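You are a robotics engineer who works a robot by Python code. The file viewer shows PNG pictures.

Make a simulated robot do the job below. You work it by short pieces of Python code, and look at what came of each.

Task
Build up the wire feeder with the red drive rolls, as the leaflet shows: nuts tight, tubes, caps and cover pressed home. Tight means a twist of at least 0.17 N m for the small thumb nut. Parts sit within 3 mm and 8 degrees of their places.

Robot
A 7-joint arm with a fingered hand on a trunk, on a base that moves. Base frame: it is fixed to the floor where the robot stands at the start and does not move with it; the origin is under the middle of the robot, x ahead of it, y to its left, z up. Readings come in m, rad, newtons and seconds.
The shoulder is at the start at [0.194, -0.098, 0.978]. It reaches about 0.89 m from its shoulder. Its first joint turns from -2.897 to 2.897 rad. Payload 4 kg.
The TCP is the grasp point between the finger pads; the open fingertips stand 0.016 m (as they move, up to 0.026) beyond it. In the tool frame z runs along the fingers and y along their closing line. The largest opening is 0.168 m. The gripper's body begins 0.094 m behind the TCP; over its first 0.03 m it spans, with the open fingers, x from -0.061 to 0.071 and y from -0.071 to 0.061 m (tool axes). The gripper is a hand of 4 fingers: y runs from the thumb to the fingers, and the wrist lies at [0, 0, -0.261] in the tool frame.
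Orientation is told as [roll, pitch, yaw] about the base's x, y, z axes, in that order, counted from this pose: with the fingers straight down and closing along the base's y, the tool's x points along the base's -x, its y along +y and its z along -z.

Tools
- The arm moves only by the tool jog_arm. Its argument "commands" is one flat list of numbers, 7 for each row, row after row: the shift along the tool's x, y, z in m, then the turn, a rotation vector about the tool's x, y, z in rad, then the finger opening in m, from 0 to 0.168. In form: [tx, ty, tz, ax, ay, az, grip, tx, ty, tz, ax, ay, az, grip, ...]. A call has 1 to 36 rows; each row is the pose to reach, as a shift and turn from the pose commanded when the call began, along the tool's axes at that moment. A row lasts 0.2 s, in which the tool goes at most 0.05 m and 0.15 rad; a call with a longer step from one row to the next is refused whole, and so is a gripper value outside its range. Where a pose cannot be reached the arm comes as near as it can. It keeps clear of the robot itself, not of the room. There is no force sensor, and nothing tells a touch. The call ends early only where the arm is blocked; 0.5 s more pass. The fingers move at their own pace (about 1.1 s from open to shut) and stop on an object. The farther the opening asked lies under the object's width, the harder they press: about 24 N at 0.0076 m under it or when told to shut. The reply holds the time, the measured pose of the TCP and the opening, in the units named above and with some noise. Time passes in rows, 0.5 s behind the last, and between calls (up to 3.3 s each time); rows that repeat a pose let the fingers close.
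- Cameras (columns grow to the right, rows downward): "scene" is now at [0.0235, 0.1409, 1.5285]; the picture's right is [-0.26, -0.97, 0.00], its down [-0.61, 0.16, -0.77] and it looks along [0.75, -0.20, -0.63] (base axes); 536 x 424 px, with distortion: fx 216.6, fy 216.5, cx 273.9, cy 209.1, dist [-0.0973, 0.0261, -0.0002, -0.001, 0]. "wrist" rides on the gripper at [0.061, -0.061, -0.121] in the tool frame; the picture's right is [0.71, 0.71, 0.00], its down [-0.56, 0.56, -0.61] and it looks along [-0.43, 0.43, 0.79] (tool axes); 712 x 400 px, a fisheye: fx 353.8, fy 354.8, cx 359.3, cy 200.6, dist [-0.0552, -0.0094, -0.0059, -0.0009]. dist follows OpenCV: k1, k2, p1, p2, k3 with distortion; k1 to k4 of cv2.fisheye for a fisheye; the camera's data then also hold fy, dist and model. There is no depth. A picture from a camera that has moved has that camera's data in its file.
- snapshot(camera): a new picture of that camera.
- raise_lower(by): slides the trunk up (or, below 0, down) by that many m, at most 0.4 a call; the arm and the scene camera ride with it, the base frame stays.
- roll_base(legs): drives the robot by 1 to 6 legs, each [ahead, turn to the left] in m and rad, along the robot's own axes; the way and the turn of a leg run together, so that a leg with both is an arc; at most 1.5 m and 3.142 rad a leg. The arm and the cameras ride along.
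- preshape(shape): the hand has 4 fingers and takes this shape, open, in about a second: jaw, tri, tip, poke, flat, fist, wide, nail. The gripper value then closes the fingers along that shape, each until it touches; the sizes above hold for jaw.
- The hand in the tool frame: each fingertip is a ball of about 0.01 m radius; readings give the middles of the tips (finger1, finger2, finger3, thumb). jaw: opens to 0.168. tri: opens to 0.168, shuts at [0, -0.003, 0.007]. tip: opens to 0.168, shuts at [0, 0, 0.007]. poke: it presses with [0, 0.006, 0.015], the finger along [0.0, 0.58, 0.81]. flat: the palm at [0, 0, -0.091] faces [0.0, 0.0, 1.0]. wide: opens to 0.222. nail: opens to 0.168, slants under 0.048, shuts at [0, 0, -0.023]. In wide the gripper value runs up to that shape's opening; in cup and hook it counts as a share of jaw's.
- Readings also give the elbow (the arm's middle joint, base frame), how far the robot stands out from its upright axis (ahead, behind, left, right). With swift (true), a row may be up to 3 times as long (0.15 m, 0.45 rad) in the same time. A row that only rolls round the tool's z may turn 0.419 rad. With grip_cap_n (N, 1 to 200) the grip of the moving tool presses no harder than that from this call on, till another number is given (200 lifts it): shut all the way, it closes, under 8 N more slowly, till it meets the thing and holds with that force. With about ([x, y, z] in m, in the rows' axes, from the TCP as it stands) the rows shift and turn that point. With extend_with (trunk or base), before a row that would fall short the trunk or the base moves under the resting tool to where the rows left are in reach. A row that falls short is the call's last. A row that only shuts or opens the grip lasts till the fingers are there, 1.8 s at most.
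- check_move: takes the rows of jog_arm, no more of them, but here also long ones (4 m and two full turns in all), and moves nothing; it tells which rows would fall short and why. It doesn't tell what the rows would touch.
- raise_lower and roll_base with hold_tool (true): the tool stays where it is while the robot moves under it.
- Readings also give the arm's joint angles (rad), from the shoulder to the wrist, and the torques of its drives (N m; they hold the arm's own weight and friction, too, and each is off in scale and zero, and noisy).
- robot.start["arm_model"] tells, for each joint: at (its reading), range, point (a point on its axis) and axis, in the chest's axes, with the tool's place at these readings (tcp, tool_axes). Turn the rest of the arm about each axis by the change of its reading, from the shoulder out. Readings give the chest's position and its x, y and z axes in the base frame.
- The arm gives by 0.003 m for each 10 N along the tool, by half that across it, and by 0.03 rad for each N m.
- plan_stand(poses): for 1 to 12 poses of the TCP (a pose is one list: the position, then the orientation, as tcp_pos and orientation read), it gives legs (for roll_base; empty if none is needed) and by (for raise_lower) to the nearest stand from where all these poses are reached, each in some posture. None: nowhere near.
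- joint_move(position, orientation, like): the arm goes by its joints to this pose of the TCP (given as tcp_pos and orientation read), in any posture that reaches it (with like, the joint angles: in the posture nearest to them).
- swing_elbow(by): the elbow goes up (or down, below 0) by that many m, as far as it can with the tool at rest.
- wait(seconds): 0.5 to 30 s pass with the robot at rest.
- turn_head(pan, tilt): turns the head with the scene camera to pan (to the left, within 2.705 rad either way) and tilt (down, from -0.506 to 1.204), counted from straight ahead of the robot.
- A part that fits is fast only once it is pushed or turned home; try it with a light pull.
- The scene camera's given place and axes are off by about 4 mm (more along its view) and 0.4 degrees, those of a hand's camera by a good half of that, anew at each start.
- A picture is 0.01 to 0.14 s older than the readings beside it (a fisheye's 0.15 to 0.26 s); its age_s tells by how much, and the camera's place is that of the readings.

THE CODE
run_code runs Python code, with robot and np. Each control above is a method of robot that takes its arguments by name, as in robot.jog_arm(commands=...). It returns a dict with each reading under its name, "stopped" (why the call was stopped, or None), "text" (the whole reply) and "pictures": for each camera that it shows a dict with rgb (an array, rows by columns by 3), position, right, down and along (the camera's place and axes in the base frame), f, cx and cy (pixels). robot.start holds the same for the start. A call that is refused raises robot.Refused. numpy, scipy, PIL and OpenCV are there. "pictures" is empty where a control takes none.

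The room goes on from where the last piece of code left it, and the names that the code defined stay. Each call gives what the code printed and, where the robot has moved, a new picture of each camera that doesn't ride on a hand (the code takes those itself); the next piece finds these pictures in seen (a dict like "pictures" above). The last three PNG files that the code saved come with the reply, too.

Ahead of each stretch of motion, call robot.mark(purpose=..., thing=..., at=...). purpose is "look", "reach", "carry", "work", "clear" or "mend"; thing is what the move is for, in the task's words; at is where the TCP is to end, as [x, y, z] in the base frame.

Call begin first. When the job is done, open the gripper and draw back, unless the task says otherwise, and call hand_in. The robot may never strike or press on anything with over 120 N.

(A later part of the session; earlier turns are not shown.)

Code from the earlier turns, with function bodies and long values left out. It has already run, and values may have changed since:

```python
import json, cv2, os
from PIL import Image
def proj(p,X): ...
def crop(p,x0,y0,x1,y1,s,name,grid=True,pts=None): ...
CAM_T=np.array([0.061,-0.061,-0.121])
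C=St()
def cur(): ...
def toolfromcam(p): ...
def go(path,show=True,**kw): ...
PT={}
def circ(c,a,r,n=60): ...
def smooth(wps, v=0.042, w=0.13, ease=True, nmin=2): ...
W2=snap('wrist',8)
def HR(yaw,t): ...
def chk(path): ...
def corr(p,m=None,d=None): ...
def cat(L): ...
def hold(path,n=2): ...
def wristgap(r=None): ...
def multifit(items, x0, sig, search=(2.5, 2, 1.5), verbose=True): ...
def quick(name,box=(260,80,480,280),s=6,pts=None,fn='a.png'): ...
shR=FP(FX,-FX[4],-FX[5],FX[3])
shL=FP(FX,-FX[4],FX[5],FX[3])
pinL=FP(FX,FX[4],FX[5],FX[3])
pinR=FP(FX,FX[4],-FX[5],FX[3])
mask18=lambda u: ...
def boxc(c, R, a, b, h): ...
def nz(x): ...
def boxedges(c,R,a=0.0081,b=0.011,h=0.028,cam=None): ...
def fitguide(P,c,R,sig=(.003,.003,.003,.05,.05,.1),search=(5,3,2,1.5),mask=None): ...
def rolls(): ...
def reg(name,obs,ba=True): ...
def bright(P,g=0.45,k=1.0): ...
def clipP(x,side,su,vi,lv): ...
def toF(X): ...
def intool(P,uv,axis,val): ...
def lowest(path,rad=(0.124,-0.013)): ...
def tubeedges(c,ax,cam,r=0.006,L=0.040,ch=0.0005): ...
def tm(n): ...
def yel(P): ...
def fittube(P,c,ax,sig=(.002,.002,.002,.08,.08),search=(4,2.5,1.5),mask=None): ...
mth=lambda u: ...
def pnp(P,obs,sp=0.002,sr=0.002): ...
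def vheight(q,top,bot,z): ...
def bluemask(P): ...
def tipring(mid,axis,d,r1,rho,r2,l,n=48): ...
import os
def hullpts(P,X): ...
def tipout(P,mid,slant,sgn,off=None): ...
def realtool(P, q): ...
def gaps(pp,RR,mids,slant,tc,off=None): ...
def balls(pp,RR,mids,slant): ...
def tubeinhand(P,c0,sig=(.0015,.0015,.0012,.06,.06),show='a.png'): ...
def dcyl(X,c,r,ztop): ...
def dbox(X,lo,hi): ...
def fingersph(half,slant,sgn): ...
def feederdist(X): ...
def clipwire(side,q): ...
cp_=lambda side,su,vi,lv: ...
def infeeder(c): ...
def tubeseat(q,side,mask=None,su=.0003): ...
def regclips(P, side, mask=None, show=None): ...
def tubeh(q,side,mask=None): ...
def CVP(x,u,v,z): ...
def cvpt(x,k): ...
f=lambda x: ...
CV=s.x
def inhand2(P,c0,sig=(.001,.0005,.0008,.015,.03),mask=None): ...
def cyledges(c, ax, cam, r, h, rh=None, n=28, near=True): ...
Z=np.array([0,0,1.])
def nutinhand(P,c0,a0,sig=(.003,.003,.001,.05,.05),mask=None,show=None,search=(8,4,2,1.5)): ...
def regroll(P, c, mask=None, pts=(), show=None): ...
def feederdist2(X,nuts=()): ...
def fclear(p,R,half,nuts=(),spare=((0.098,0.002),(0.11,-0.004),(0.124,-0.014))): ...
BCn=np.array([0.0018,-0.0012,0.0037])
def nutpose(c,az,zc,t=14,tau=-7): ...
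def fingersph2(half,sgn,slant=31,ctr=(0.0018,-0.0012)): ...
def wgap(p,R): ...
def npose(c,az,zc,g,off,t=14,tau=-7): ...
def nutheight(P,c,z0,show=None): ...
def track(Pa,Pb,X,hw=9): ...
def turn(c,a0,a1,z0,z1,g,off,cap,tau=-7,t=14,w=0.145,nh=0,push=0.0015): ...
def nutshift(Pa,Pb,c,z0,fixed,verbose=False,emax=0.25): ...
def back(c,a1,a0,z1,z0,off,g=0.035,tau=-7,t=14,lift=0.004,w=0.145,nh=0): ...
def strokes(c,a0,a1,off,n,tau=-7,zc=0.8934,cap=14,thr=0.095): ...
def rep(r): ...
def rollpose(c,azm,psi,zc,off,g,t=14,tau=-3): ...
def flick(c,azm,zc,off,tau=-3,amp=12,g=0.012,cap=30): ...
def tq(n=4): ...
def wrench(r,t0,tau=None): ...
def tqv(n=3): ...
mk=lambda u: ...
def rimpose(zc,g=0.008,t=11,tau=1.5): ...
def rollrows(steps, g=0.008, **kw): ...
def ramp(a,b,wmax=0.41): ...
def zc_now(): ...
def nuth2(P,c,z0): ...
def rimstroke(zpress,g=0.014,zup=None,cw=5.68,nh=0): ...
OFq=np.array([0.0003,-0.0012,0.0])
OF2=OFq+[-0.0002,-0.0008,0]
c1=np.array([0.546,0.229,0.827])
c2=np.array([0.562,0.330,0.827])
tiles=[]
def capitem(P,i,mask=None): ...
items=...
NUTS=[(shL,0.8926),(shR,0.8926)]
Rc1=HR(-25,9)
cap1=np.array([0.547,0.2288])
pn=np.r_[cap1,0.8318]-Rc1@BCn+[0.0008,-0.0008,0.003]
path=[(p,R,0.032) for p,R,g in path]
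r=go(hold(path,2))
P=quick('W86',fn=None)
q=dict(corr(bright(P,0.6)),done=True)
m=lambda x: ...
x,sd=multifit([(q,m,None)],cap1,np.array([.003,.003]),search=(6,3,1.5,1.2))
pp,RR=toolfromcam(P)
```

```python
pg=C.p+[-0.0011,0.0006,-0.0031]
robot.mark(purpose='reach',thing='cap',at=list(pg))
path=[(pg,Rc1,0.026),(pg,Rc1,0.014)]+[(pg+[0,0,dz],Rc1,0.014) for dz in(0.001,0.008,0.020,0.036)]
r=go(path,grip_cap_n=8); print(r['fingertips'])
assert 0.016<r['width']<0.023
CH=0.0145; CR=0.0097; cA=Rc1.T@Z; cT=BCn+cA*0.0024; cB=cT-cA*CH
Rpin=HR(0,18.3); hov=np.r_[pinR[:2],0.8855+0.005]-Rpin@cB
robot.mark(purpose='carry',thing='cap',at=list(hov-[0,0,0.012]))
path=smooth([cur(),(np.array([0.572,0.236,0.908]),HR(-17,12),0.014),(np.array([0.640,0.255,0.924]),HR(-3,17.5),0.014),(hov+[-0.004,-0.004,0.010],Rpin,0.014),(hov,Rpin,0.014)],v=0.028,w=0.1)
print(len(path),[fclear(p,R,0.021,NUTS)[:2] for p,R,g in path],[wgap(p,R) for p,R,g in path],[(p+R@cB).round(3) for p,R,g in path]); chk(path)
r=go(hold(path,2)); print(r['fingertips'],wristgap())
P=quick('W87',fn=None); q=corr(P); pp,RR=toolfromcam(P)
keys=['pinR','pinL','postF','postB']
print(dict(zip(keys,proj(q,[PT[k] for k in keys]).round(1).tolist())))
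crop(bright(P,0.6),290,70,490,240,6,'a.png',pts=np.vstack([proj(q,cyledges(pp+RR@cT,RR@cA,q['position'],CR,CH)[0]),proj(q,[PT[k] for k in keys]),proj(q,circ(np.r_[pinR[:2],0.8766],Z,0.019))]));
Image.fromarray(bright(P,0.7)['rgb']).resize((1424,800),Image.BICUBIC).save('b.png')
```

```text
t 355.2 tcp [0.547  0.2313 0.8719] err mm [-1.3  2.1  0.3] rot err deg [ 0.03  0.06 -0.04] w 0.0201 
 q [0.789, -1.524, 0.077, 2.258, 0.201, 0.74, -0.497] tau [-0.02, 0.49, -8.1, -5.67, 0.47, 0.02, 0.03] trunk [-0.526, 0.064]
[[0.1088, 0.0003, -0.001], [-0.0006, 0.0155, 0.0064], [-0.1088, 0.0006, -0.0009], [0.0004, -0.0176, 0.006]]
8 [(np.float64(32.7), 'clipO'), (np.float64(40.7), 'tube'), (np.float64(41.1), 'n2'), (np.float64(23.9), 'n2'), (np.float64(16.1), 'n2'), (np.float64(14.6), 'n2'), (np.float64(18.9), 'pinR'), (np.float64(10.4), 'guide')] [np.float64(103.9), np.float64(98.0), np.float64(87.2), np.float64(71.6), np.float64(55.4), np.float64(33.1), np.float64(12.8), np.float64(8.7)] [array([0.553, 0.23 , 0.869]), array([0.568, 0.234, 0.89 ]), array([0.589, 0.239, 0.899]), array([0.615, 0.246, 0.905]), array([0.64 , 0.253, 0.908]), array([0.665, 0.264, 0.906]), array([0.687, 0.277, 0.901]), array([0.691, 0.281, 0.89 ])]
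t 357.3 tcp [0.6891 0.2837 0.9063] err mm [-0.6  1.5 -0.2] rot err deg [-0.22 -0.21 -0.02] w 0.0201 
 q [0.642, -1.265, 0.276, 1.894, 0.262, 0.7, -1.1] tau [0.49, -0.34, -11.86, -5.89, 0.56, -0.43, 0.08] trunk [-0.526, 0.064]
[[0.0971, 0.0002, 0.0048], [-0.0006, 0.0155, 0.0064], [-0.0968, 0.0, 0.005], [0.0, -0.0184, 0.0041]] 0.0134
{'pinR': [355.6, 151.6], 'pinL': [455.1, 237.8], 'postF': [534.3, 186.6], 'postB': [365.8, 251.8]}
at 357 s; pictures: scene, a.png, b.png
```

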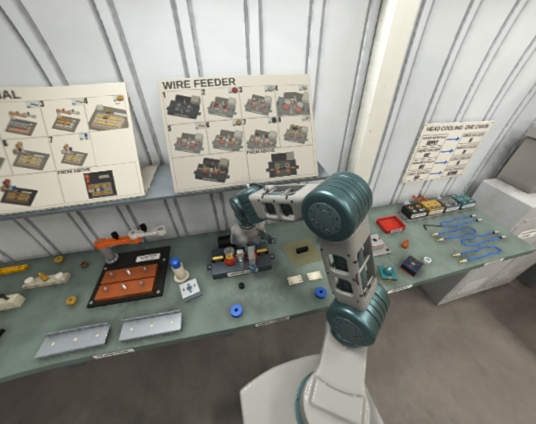

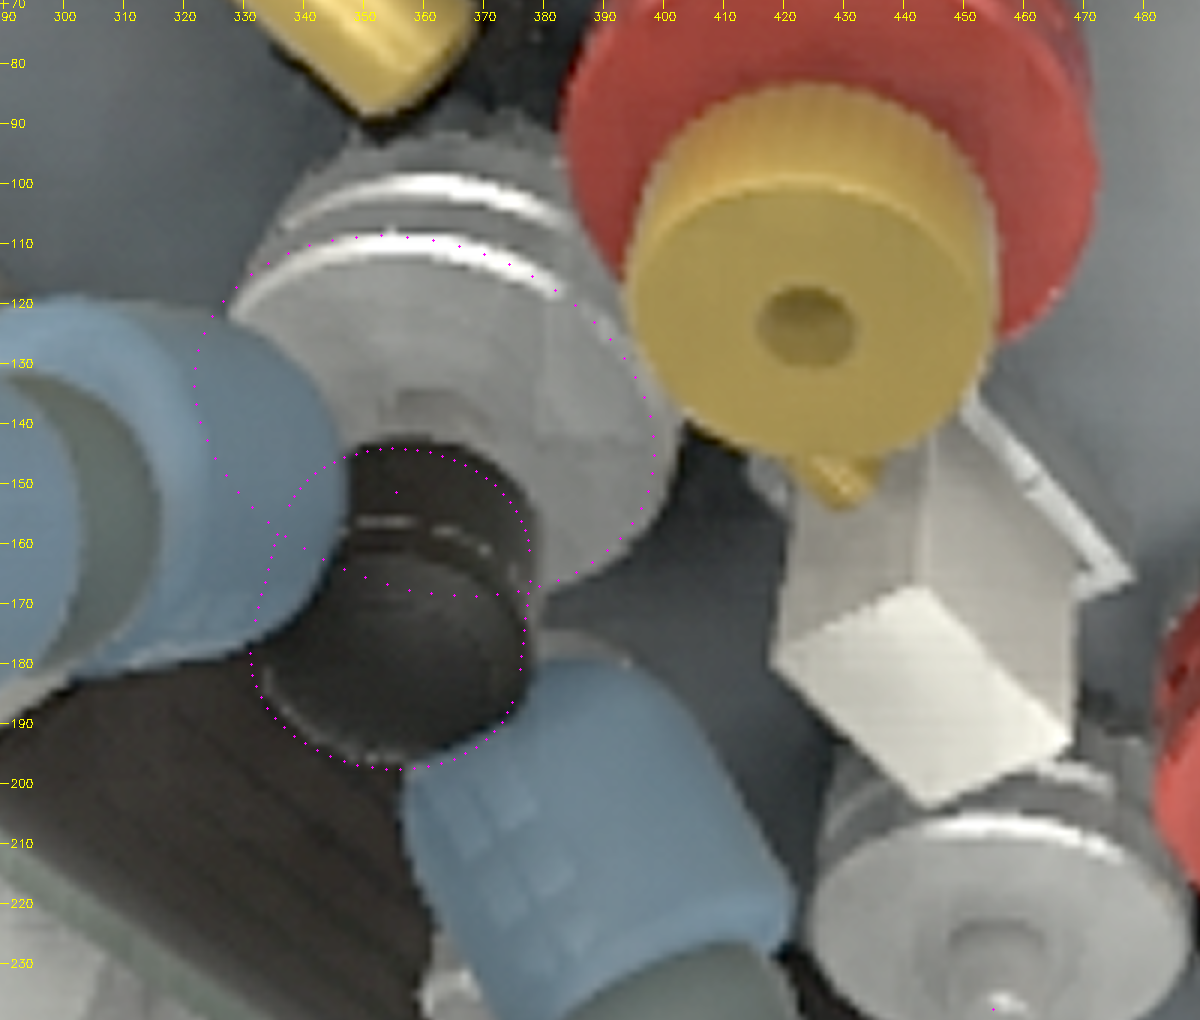

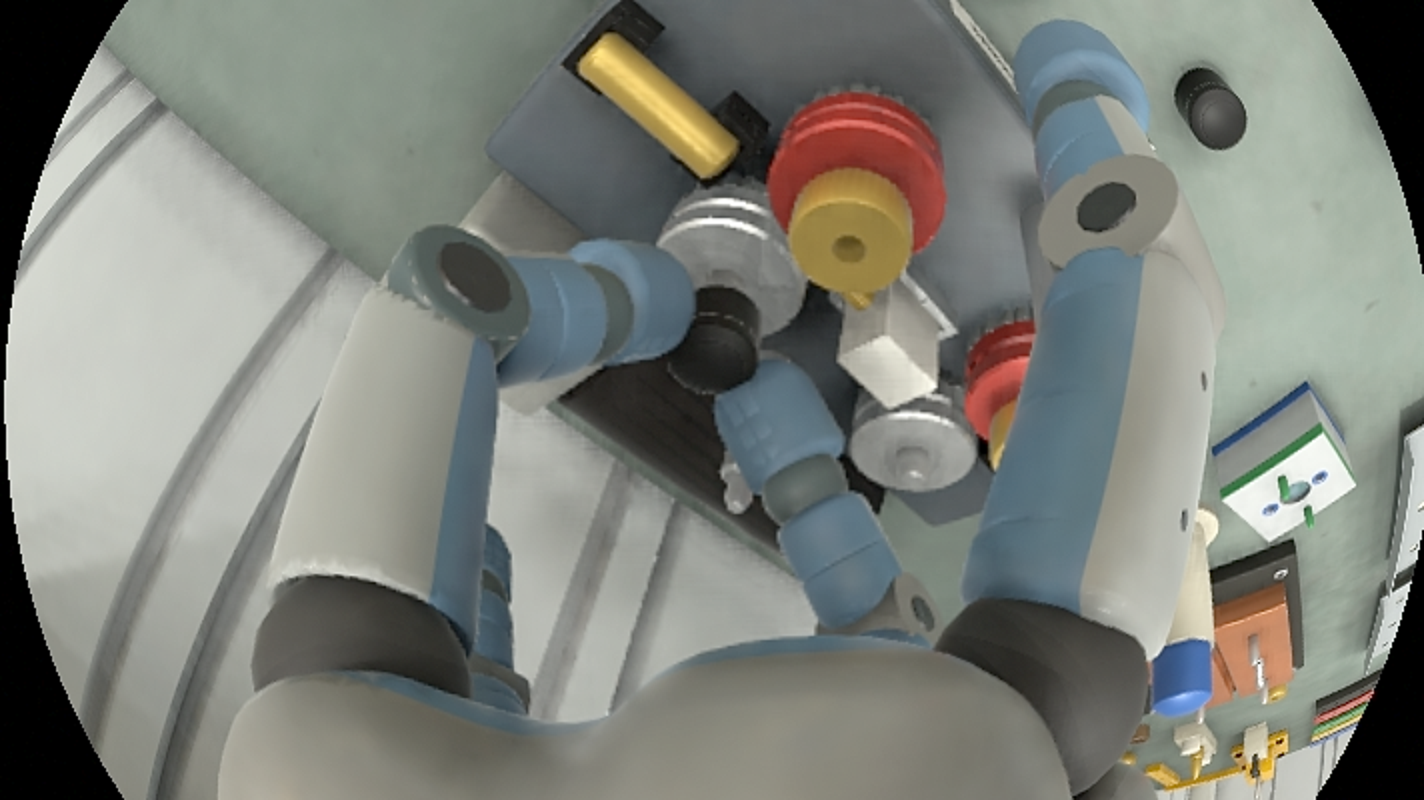

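```python
def capinhand(P,c0,a0,sig=(.002,.002,.0008,.06,.04),show=None,search=(3,2,1.5),extra=None):
    pp,RR=toolfromcam(P); q=dict(corr(bright(P,0.5)),done=True)
    def m(x):
        a=a0+np.array([x[3],x[4],0]); a/=np.linalg.norm(a); c=pp+RR@x[:3]; A=RR@a
        X,T=cyledges(c,A,q['position'],CR,CH); v=q['position']-c; e1=v-A*(v@A); e1/=np.linalg.norm(e1); e2=np.cross(A,e1); t=np.linspace(-1.1,1.1,14)
        return cat([(X,T),(c+CR*(np.outer(np.cos(t),e1)+np.outer(np.sin(t),e2)),np.outer(-np.sin(t),e1)+np.outer(np.cos(t),e2))])
    mask=lambda u:(np.hypot(u[:,0]-319,u[:,1]-150)>31)&(np.hypot(u[:,0]-382,u[:,1]-205)>24.5)
    x,sd=multifit([(q,m,mask)],np.r_[c0,0,0],np.array(sig),search=search)
    a=a0+np.array([x[3],x[4],0]); a/=np.linalg.norm(a)
    print('cap in hand',x[:3].round(4),'tilt',np.rad2deg(x[3:]).round(1),'sd',(sd[:3]*1000).round(2),np.rad2deg(sd[3:]).round(1))
    if show: crop(bright(P,0.5),315,125,400,210,12,show,pts=proj(q,m(x)[0]))
    return x[:3],a
cT1,cA1=capinhand(W87,cT+[0.0005,0,0.0],cA,show='a.png'); print(cT)
gp=lambda su,sv: np.array([{-1:0.6628,1:0.6782}[su],{-1:0.3096,1:0.3308}[sv],0.885])
crop(bright(W87,0.6),345,200,475,270,9,'b.png',pts=proj(corr(W87),[PT['pinL'],PT['postB'],gp(-1,1),gp(1,1)]));
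```

```text
n [50] med 0.252
cap in hand [ 0.0038 -0.0025 -0.0015] tilt [ 0.9 -0.1] sd [0.37 0.34 0.75] [0.9 1.2]
[ 0.00142456 -0.0012      0.00132955]
at 357 s; pictures: a.png, b.png
```

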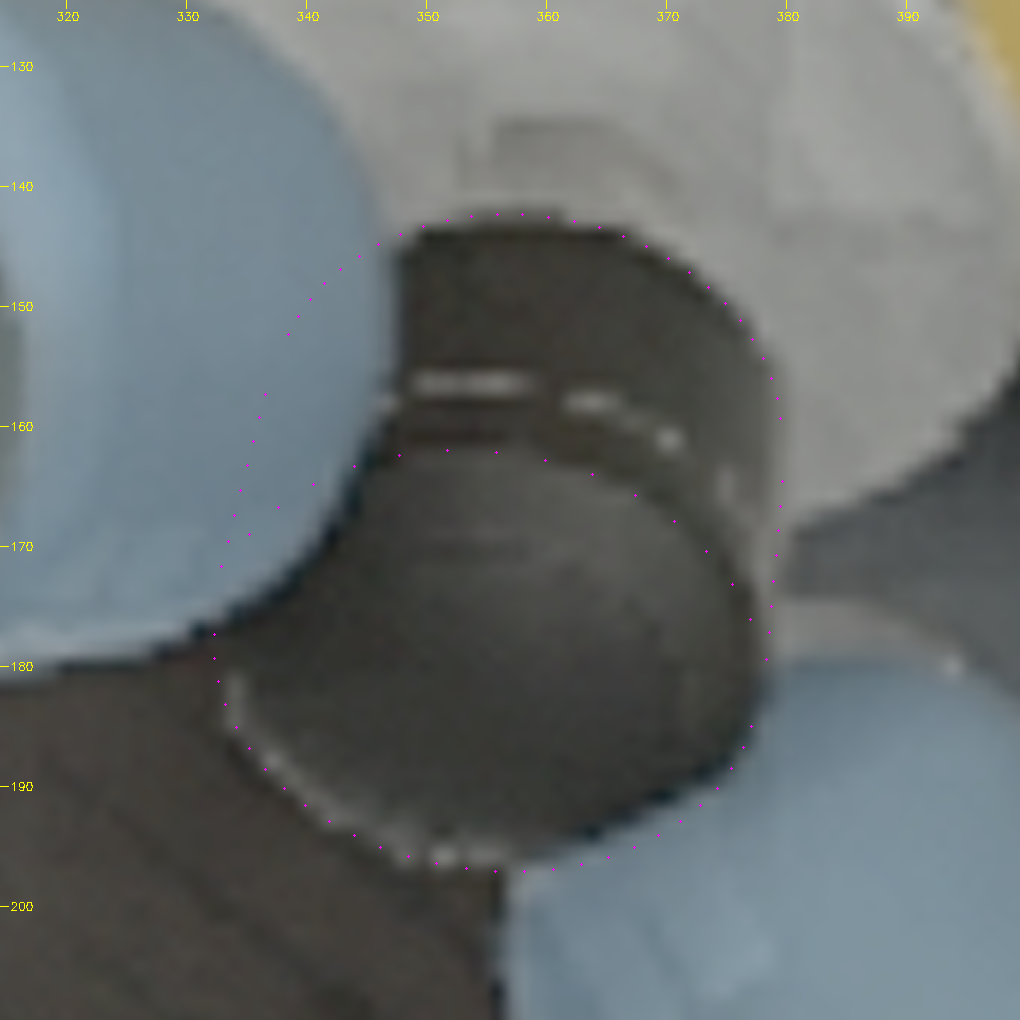

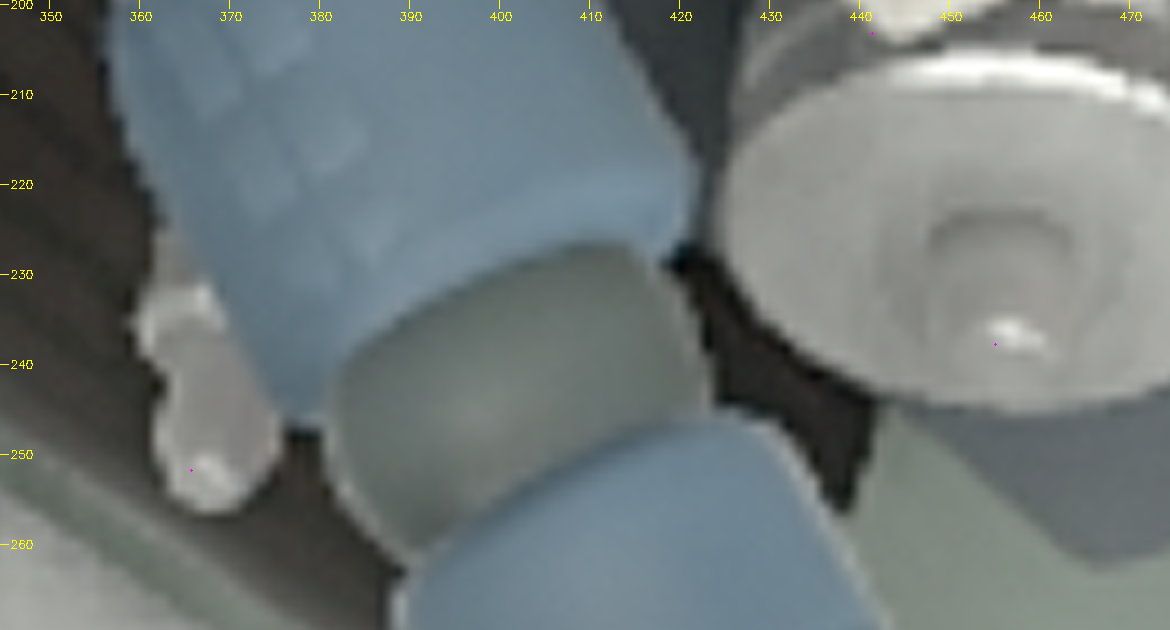

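```python
def alongray(c,z):
    o=CAM_T+0; d=c-o; return o+d*(z-o[2])/d[2]
cT1=alongray(cT1,0.0010); print(cT1.round(4))
q87=pnp(W87,[(np.r_[shR[:2],0.8926],(423.8,124),.4),('postB',(368,252.7),.6),('pinL',(456.5,238.8),.8),(gp(1,-1),(417.8,179.8),.9),(gp(-1,-1),(442.8,167),.9),(gp(-1,1),(468,193.5),.9),(gp(1,1),(444,204.3),.9),(cp_(-1,-1,3,0),(314.5,-0.5),3),(cp_(-1,-1,1,0),(368.6,45.6),.8)])
pp,RR=realtool(W87,q87); top=pp+RR@cT1; ax=RR@cA1; bot=top-ax*CH
print('real-cmd',(pp-C.p).round(4),'axis',np.rad2deg(ax[:2]).round(1),'mouth - pin tip',(bot-np.r_[pinR[:2],0.8855]).round(4))
crop(bright(W87,0.6),310,85,420,195,9,'a.png',pts=proj(q87,np.vstack([circ(np.r_[pinR[:2],0.8766],Z,0.019),circ(np.r_[pinR[:2],0.8766],Z,0.005,20)])));
# the pin's shape, seen from the side
u=proj(corr(W56),PT['pinL'])[0]; print(u); crop(bright(W56,0.8),u[0]-25,u[1]-35,u[0]+35,u[1]+25,14,'b.png',pts=proj(corr(W56),np.vstack([circ(np.r_[pinL[:2],z],Z,0.0048,24) for z in(0.8766,0.8825,0.8855)])));
```

```text
[ 0.0026 -0.0013  0.001 ]
pose fix mm/mrad [-0.05 -1.84  0.65 -0.32 -0.32  1.09] sd [0.3  0.3  0.44] max res 1.4
real-cmd [-0.001 -0.     0.   ] axis [-10.3   0.1] mouth - pin tip [-0.0019 -0.0001  0.005 ]
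[105.36605182 270.64812166]
at 357 s; pictures: a.png, b.png
```

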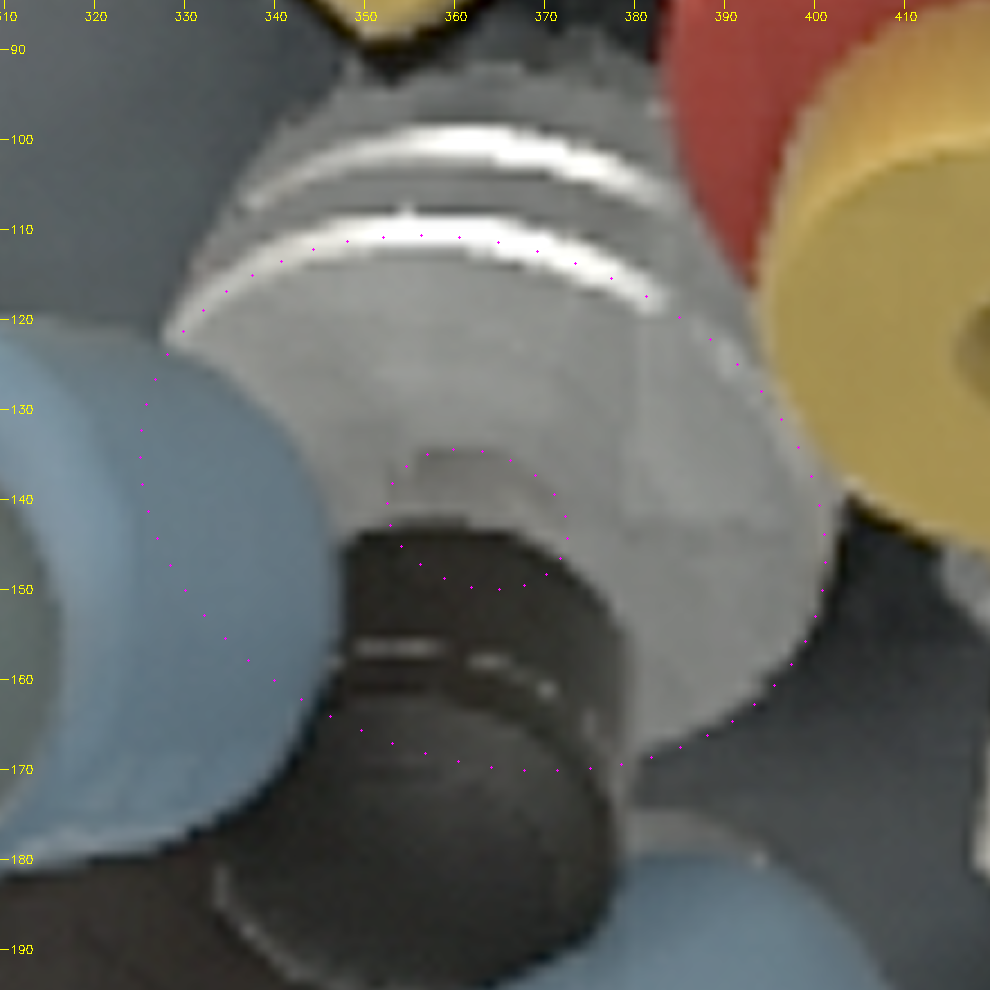

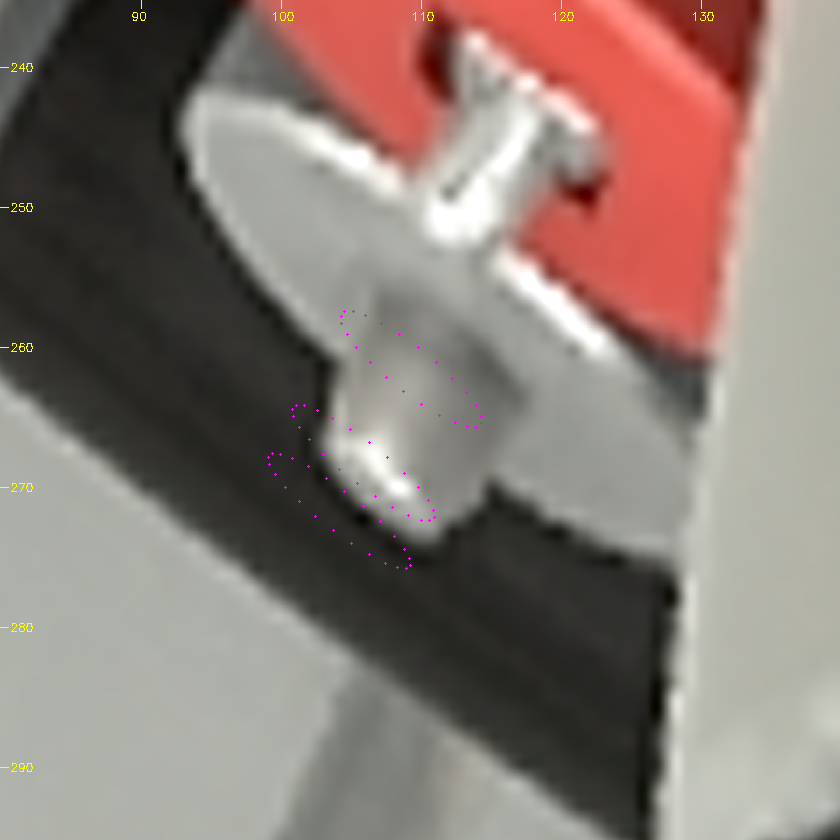

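```python
print(PT.keys()); print(CV)
P=quick('W88',fn=None)
crop(bright(P,0.6),300,100,440,240,7,'a.png')
Image.fromarray(bright(P,0.6)['rgb']).resize((1424,800),Image.BICUBIC).save('b.png')
```

```text
dict_keys(['fl_top', 'fl_bot', 'bl_top', 'gearFR', 'gearFL', 'gearBR', 'gearBL', 'shaftR', 'shaftL', 'pinR', 'pinL', 'postF', 'postB', 'postFsh', 'postBsh', 'sock1', 'sock2', 'sock3', 'sock4', 'nut1', 'nut2', 'red2', 'blue2', 'white2', 'cap2', 'cap1', 'clipL2', 'clipL1', 'lab1', 'lab2', 'lab3', 'lab4', 'red1', 'fr_top', 'fr_bot', 'blue1', 'white1', 'Afl', 'Abl', 'Abr', 'Afr', 'Bfl', 'Bbl', 'Bbr'])
[0.66875587 0.07517681 0.10392895 0.0580106  0.06206989 0.82353848
 0.00569499 0.02421582 0.84388828 0.049977  ]
at 357 s; pictures: a.png, b.png
```

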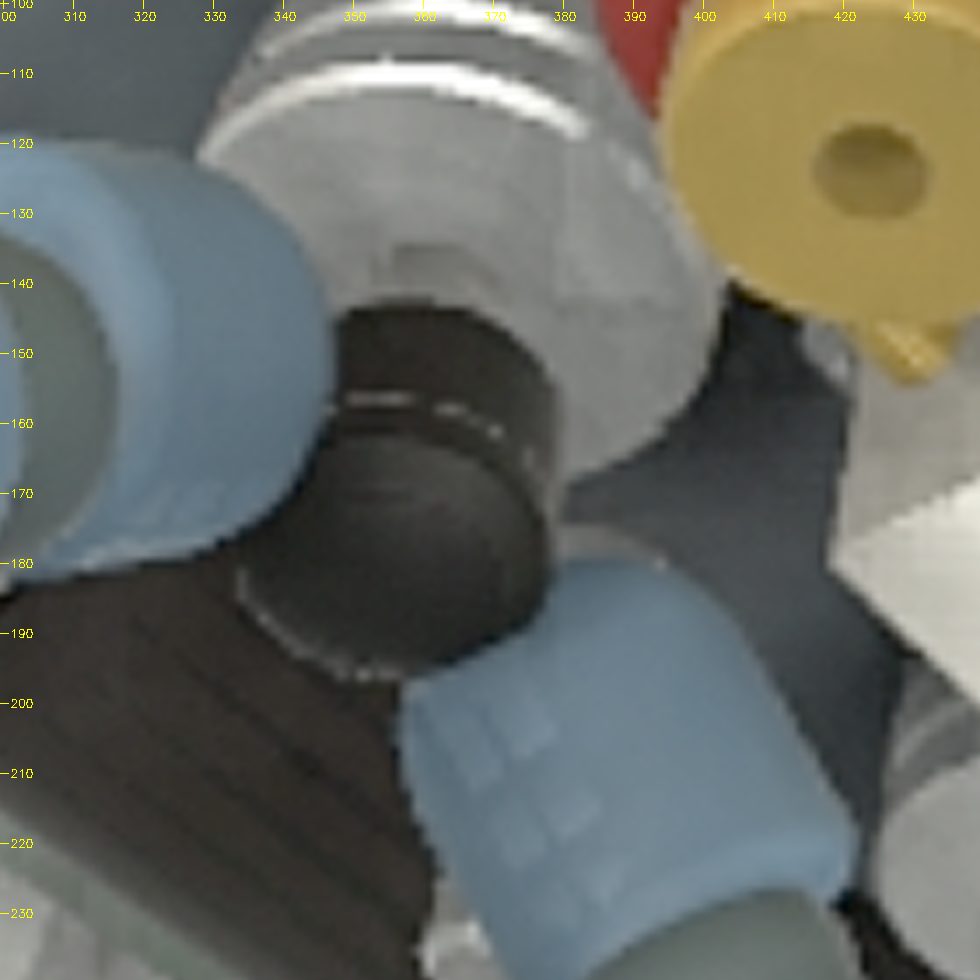

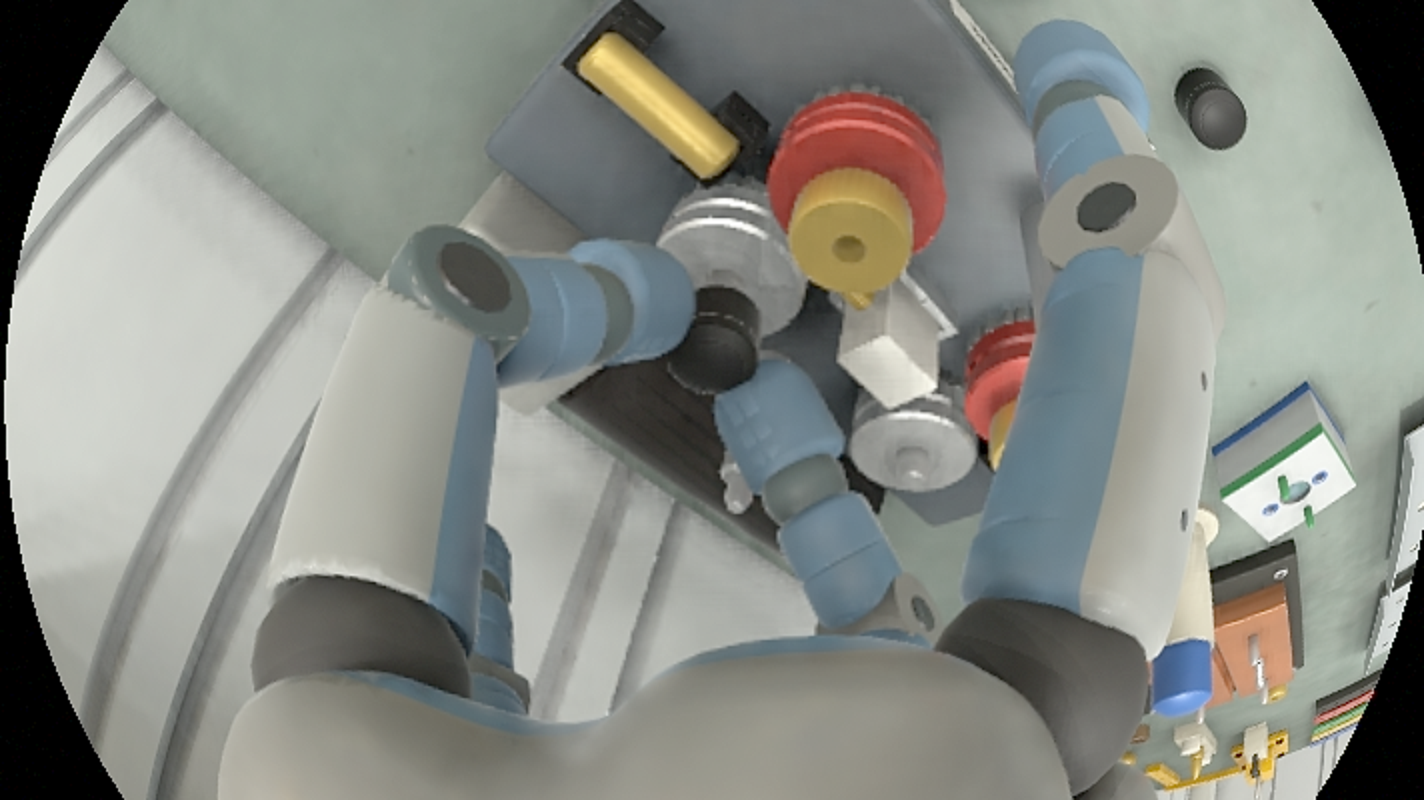

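```python
p0=C.p.copy(); R0=C.R.copy()
robot.mark(purpose="carry",thing="black cap onto the right rear pin",at=list(map(float,p0+[0.004,0,-0.0105])))
tq0=np.array(C.last['joint torques'])
path=[(p0+np.array(d)*1e-3,R0,0.014) for d in[(1.5,0.1,-1.5),(1.9,0.1,-3.5),(1.9,0.1,-5.5),(2.2,0.1,-7.2),(2.8,0.1,-8.5)]]
r=go(hold(path,1),show=False); rep(r); print(wrench(r,tq0))
P=quick('W89',fn=None)
c,a=capinhand(P,cT1,cA1,show='b.png'); print(alongray(c,cT1[2]))
crop(bright(P,0.6),300,100,440,240,7,'a.png')
```

```text
t 359.0 w 0.0201 tau [-0.19, 0.09, -12.43, -6.39, 0.39, -0.58, 0.05] err [-0.7  1.5  0.3] rot [ -0.22 -18.51   0.02] tips [-0.0006, 0.0155, 0.0064] [0.0002, -0.0178, 0.005] gap 0.0116
[-0.3 -0.7 -0.9]
n [50] med 0.27299999999999996
cap in hand [ 0.0035 -0.0024 -0.0013] tilt [-5.7  0.1] sd [0.35 0.33 0.73] [0.8 1.2]
[ 0.00243166 -0.00124058  0.001     ]
at 359 s; pictures: scene, b.png, a.png
```

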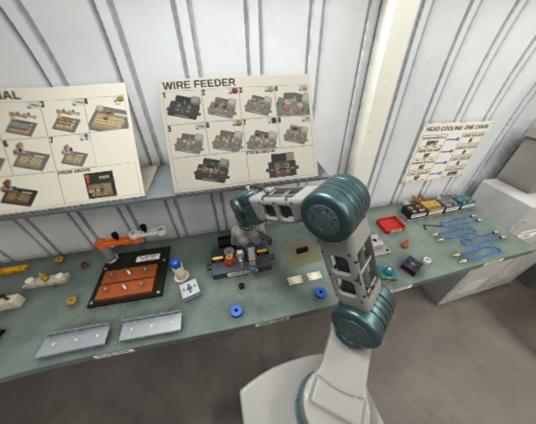

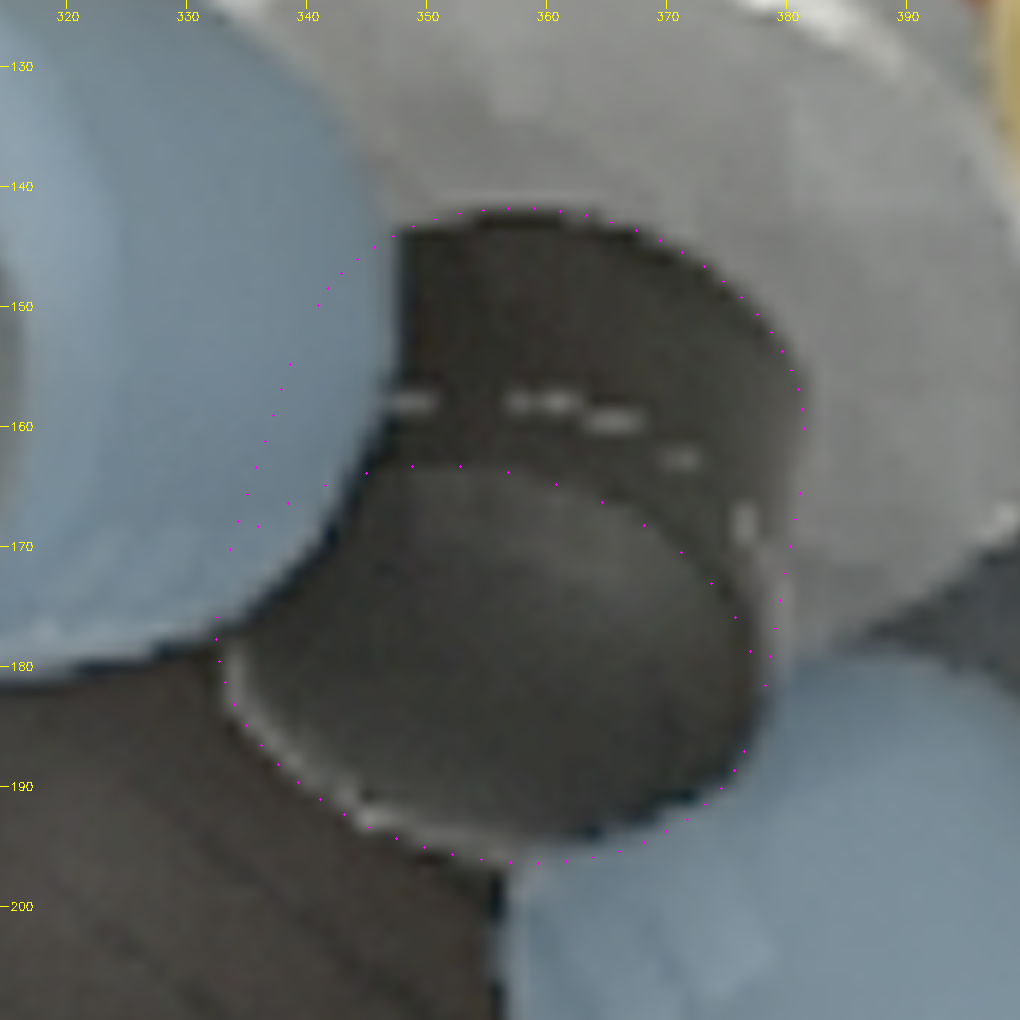

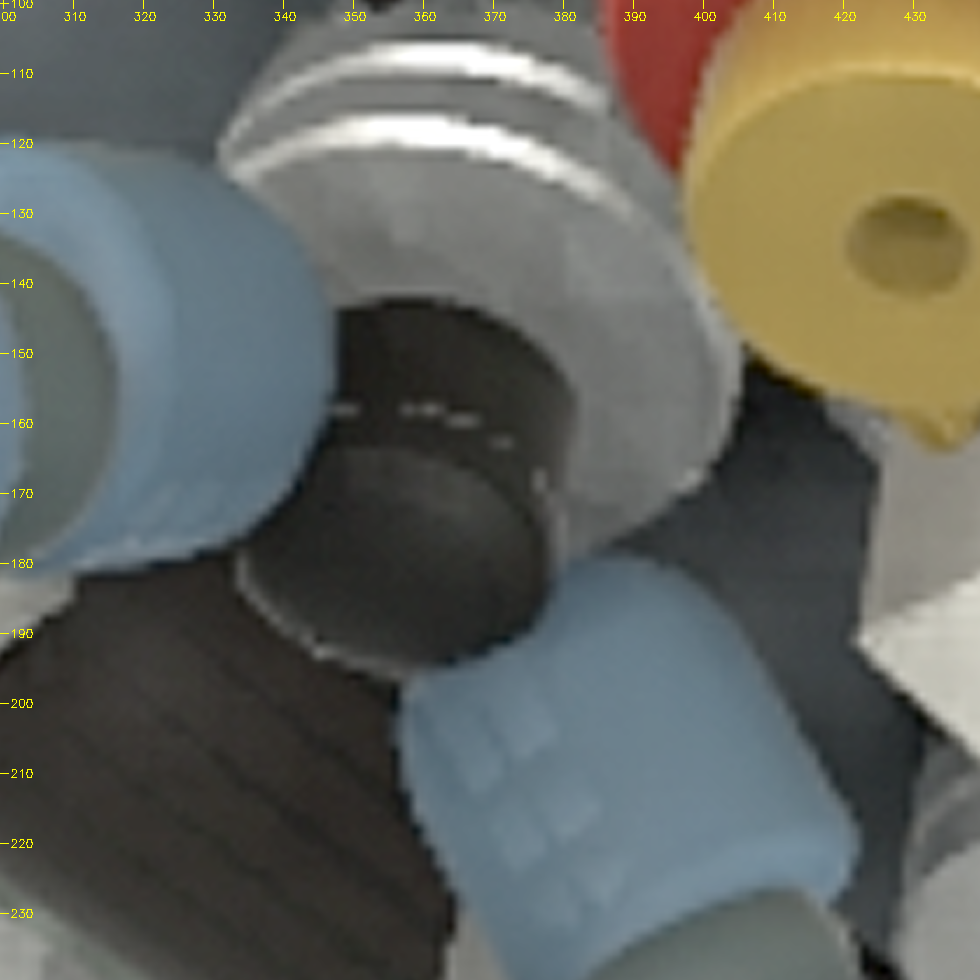

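```python
R0=np.diag([-1.,1,-1]); print(HR(0,18.3)); rep(r)
q=regroll(W89,shR,show='a.png'); pp,RR=realtool(W89,q); cT=alongray(c,cT1[2])
top=pp+RR@cT; A=RR@a; print('top',top,'axis',A,np.rad2deg(np.arcsin(A[:2])),'mouth',top-A*CH,'pin',pinR, 'tool err',(pp-C.p)*1000)
```

```text
[[-0.94942548  0.          0.31399246]
 [ 0.          1.          0.        ]
 [-0.31399246  0.         -0.94942548]]
t 359.0 w 0.0201 tau [-0.19, 0.09, -12.43, -6.39, 0.39, -0.58, 0.05] err [-0.7  1.5  0.3] rot [-0.22 -0.21 -0.02] tips [-0.0006, 0.0155, 0.0064] [0.0002, -0.0178, 0.005] gap 0.0116
roll fix [ 1.07  0.63 -0.21 -0.01 -0.22 -0.02] n 76 res 0.23
top [0.69125141 0.28145711 0.8951607 ] axis [-0.08364891  0.00258661  0.99649193] [-4.79833662  0.14820182] mouth [0.69246432 0.28141961 0.88071157] pin [0.69115774 0.28095563 0.86056508] tool err [ 0.69352392  0.44595385 -1.14463819]
at 359 s; pictures: a.png
```

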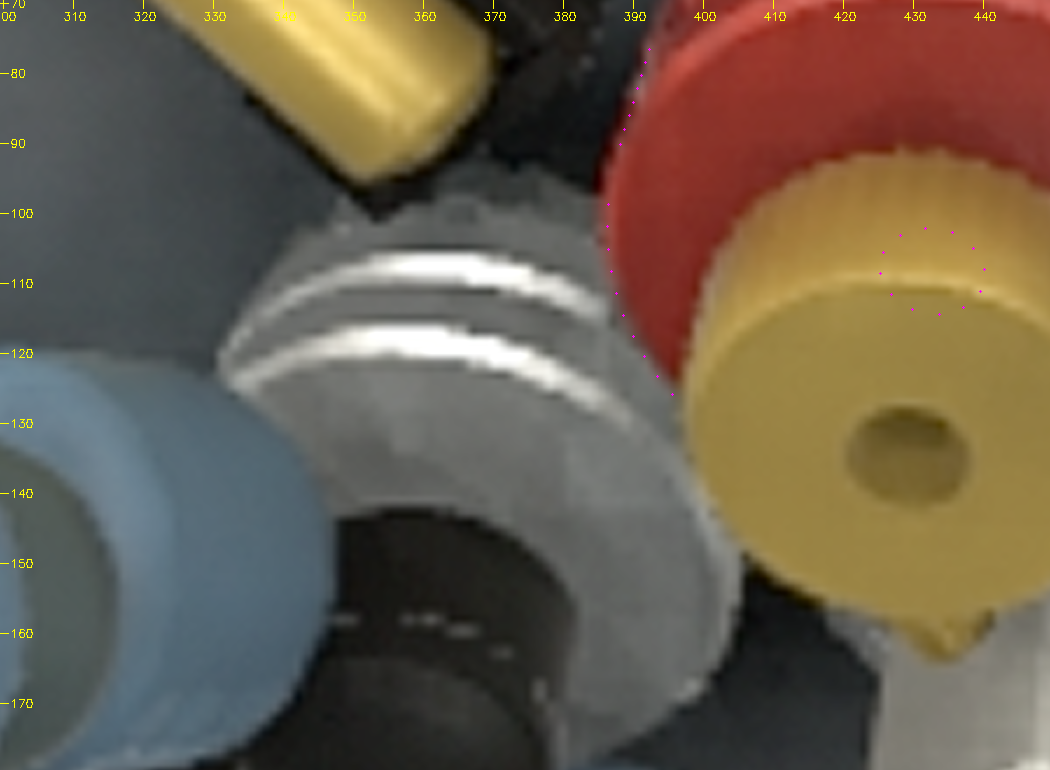

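```python
pa=C.p.copy(); Ra=C.R.copy()
robot.mark(purpose="work",thing="press the black cap onto the right pin",at=list(map(float,pa+[0.0005,0,-0.0055])))
path=[(pa+np.array(d)*1e-3,Ra,0.014) for d in[(0.2,-0.1,-1.5),(0.4,-0.2,-3),(0.5,-0.2,-4.3),(0.5,-0.2,-5.5)]]
r=go(hold(path,1),show=False); rep(r); print(wrench(r,tq0))
P=quick('W90',fn=None)
c,a=capinhand(P,cT,a,show='b.png'); cT=alongray(c,cT1[2])
q=regroll(P,shR); pp,RR=realtool(P,q)
top=pp+RR@cT; A=RR@a; print('top',top,'axis',A,np.rad2deg(np.arcsin(A[:2])),'mouth',top-A*CH,'pin',pinR, 'tool err',(pp-C.p)*1000)
crop(bright(P,0.6),300,100,440,240,7,'a.png')
```

```text
t 360.1 w 0.0202 tau [0.31, -0.25, -11.16, -5.14, 0.26, -0.22, 0.06] err [-0.6  0.   1.3] rot [-0.16 -0.26  0.12] tips [0.0003, 0.0152, 0.0053] [0.0002, -0.0178, 0.005] gap 0.0126
[ 0.5 -0.2  1.7]
n [52] med 0.20299999999999999
cap in hand [ 0.0032 -0.0022 -0.0009] tilt [-2.3 -0.7] sd [0.33 0.32 0.69] [0.8 1.2]
roll fix [ 0.95  1.08 -0.65  0.07 -0.12 -0.04] n 75 res 0.21
top [0.69186942 0.2816204  0.89110584] axis [-0.04603867 -0.01061888  0.99888322] [-2.63875397 -0.60842819] mouth [0.69253698 0.28177437 0.87662203] pin [0.69115774 0.28095563 0.86056508] tool err [0.68834918 0.89825585 0.26528559]
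at 360 s; pictures: scene, b.png, a.png
```

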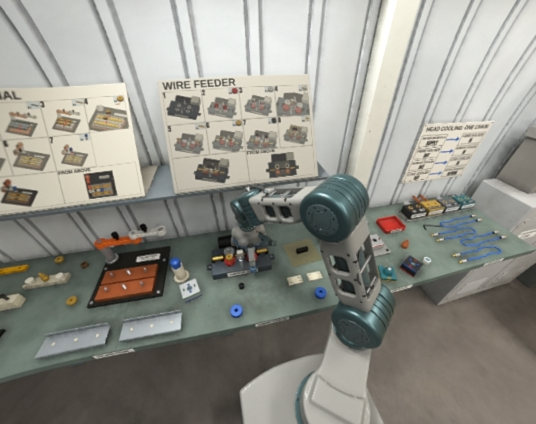

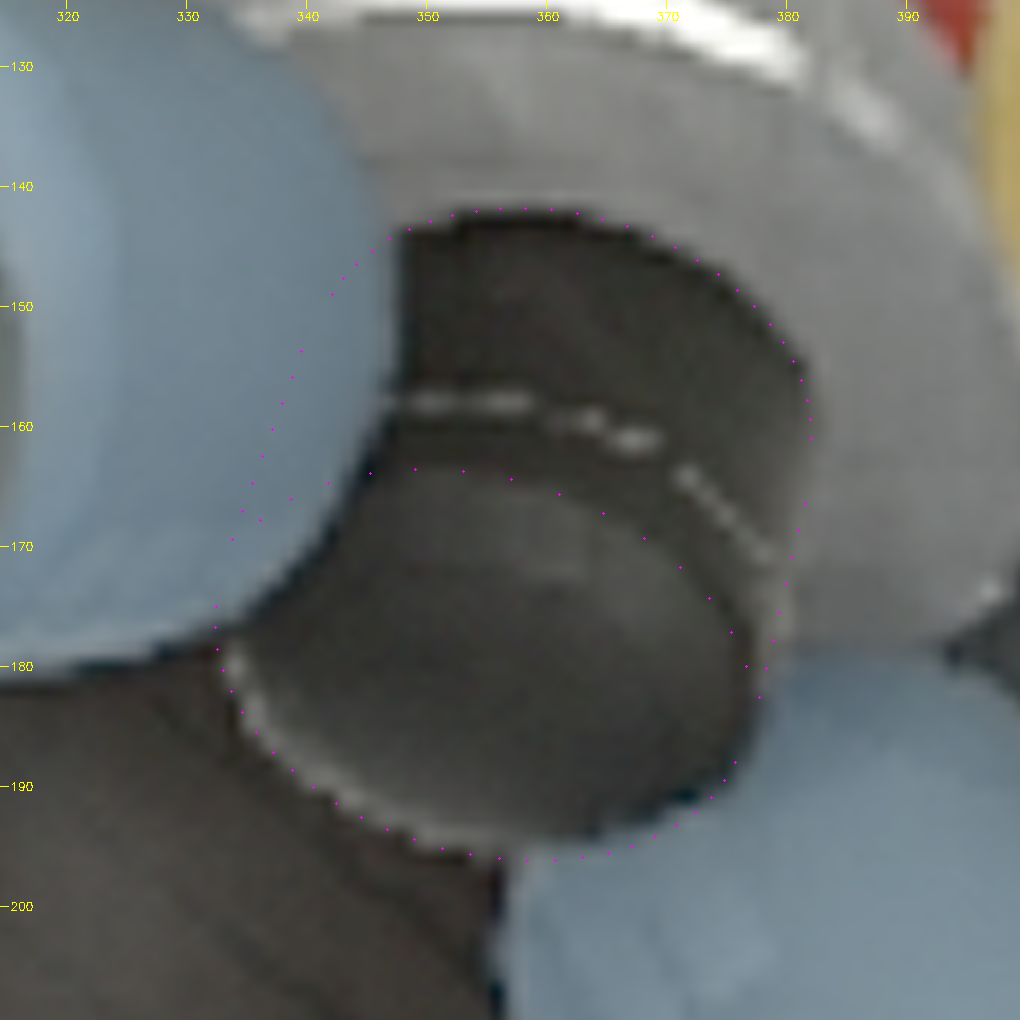

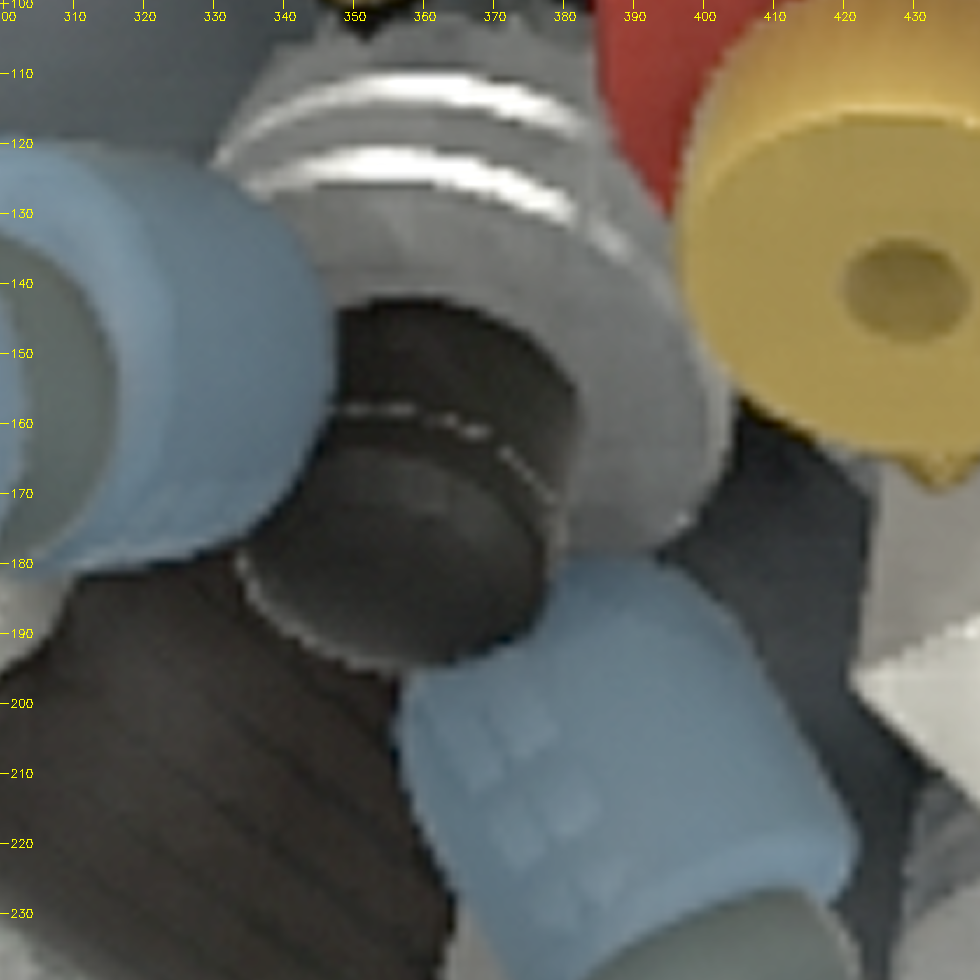

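```python
pa=C.p.copy(); Ra=C.R.copy()
BCs=np.array([0.0018,-0.0012,0.0055])
capR=np.array([0.6917,0.2814,0.8911])
err=pp-C.p; print(err)
ptop=capR+[0,0,0.0112+0.0045]-Ra@BCs-np.array([0.0007,0.0007,0]); print(ptop-pa,wgap(ptop,Ra))
robot.mark(purpose="work",thing="press the black cap home on the right pin",at=list(map(float,ptop-[0,0,0.014])))
path=[(pa+[0,0,0.0005],Ra,0.028),(pa+[0,0,0.002],Ra,0.028),(pa+(ptop-pa)*0.55,Ra,0.028),(ptop,Ra,0.021),(ptop,Ra,0.002)]
r=go(hold(path,1),show=False); rep(r); tq0=np.array(r['joint torques'])
P=quick('W91',fn=None)
crop(bright(P,0.6),300,80,440,220,7,'a.png')
```

```text
[0.00068835 0.00089826 0.00026529]
[-0.00206752 -0.00015563  0.02006801] 7.5
t 363.6 w 0.0003 tau [0.43, 0.18, -12.0, -6.17, 0.45, -0.34, 0.06] err [-0.5  1.   0.4] rot [-0.16 -0.26  0.12] tips [0.0001, 0.0067, 0.0059] [0.0008, -0.0076, 0.0058] gap 0.0124
at 364 s; pictures: scene, a.png
```

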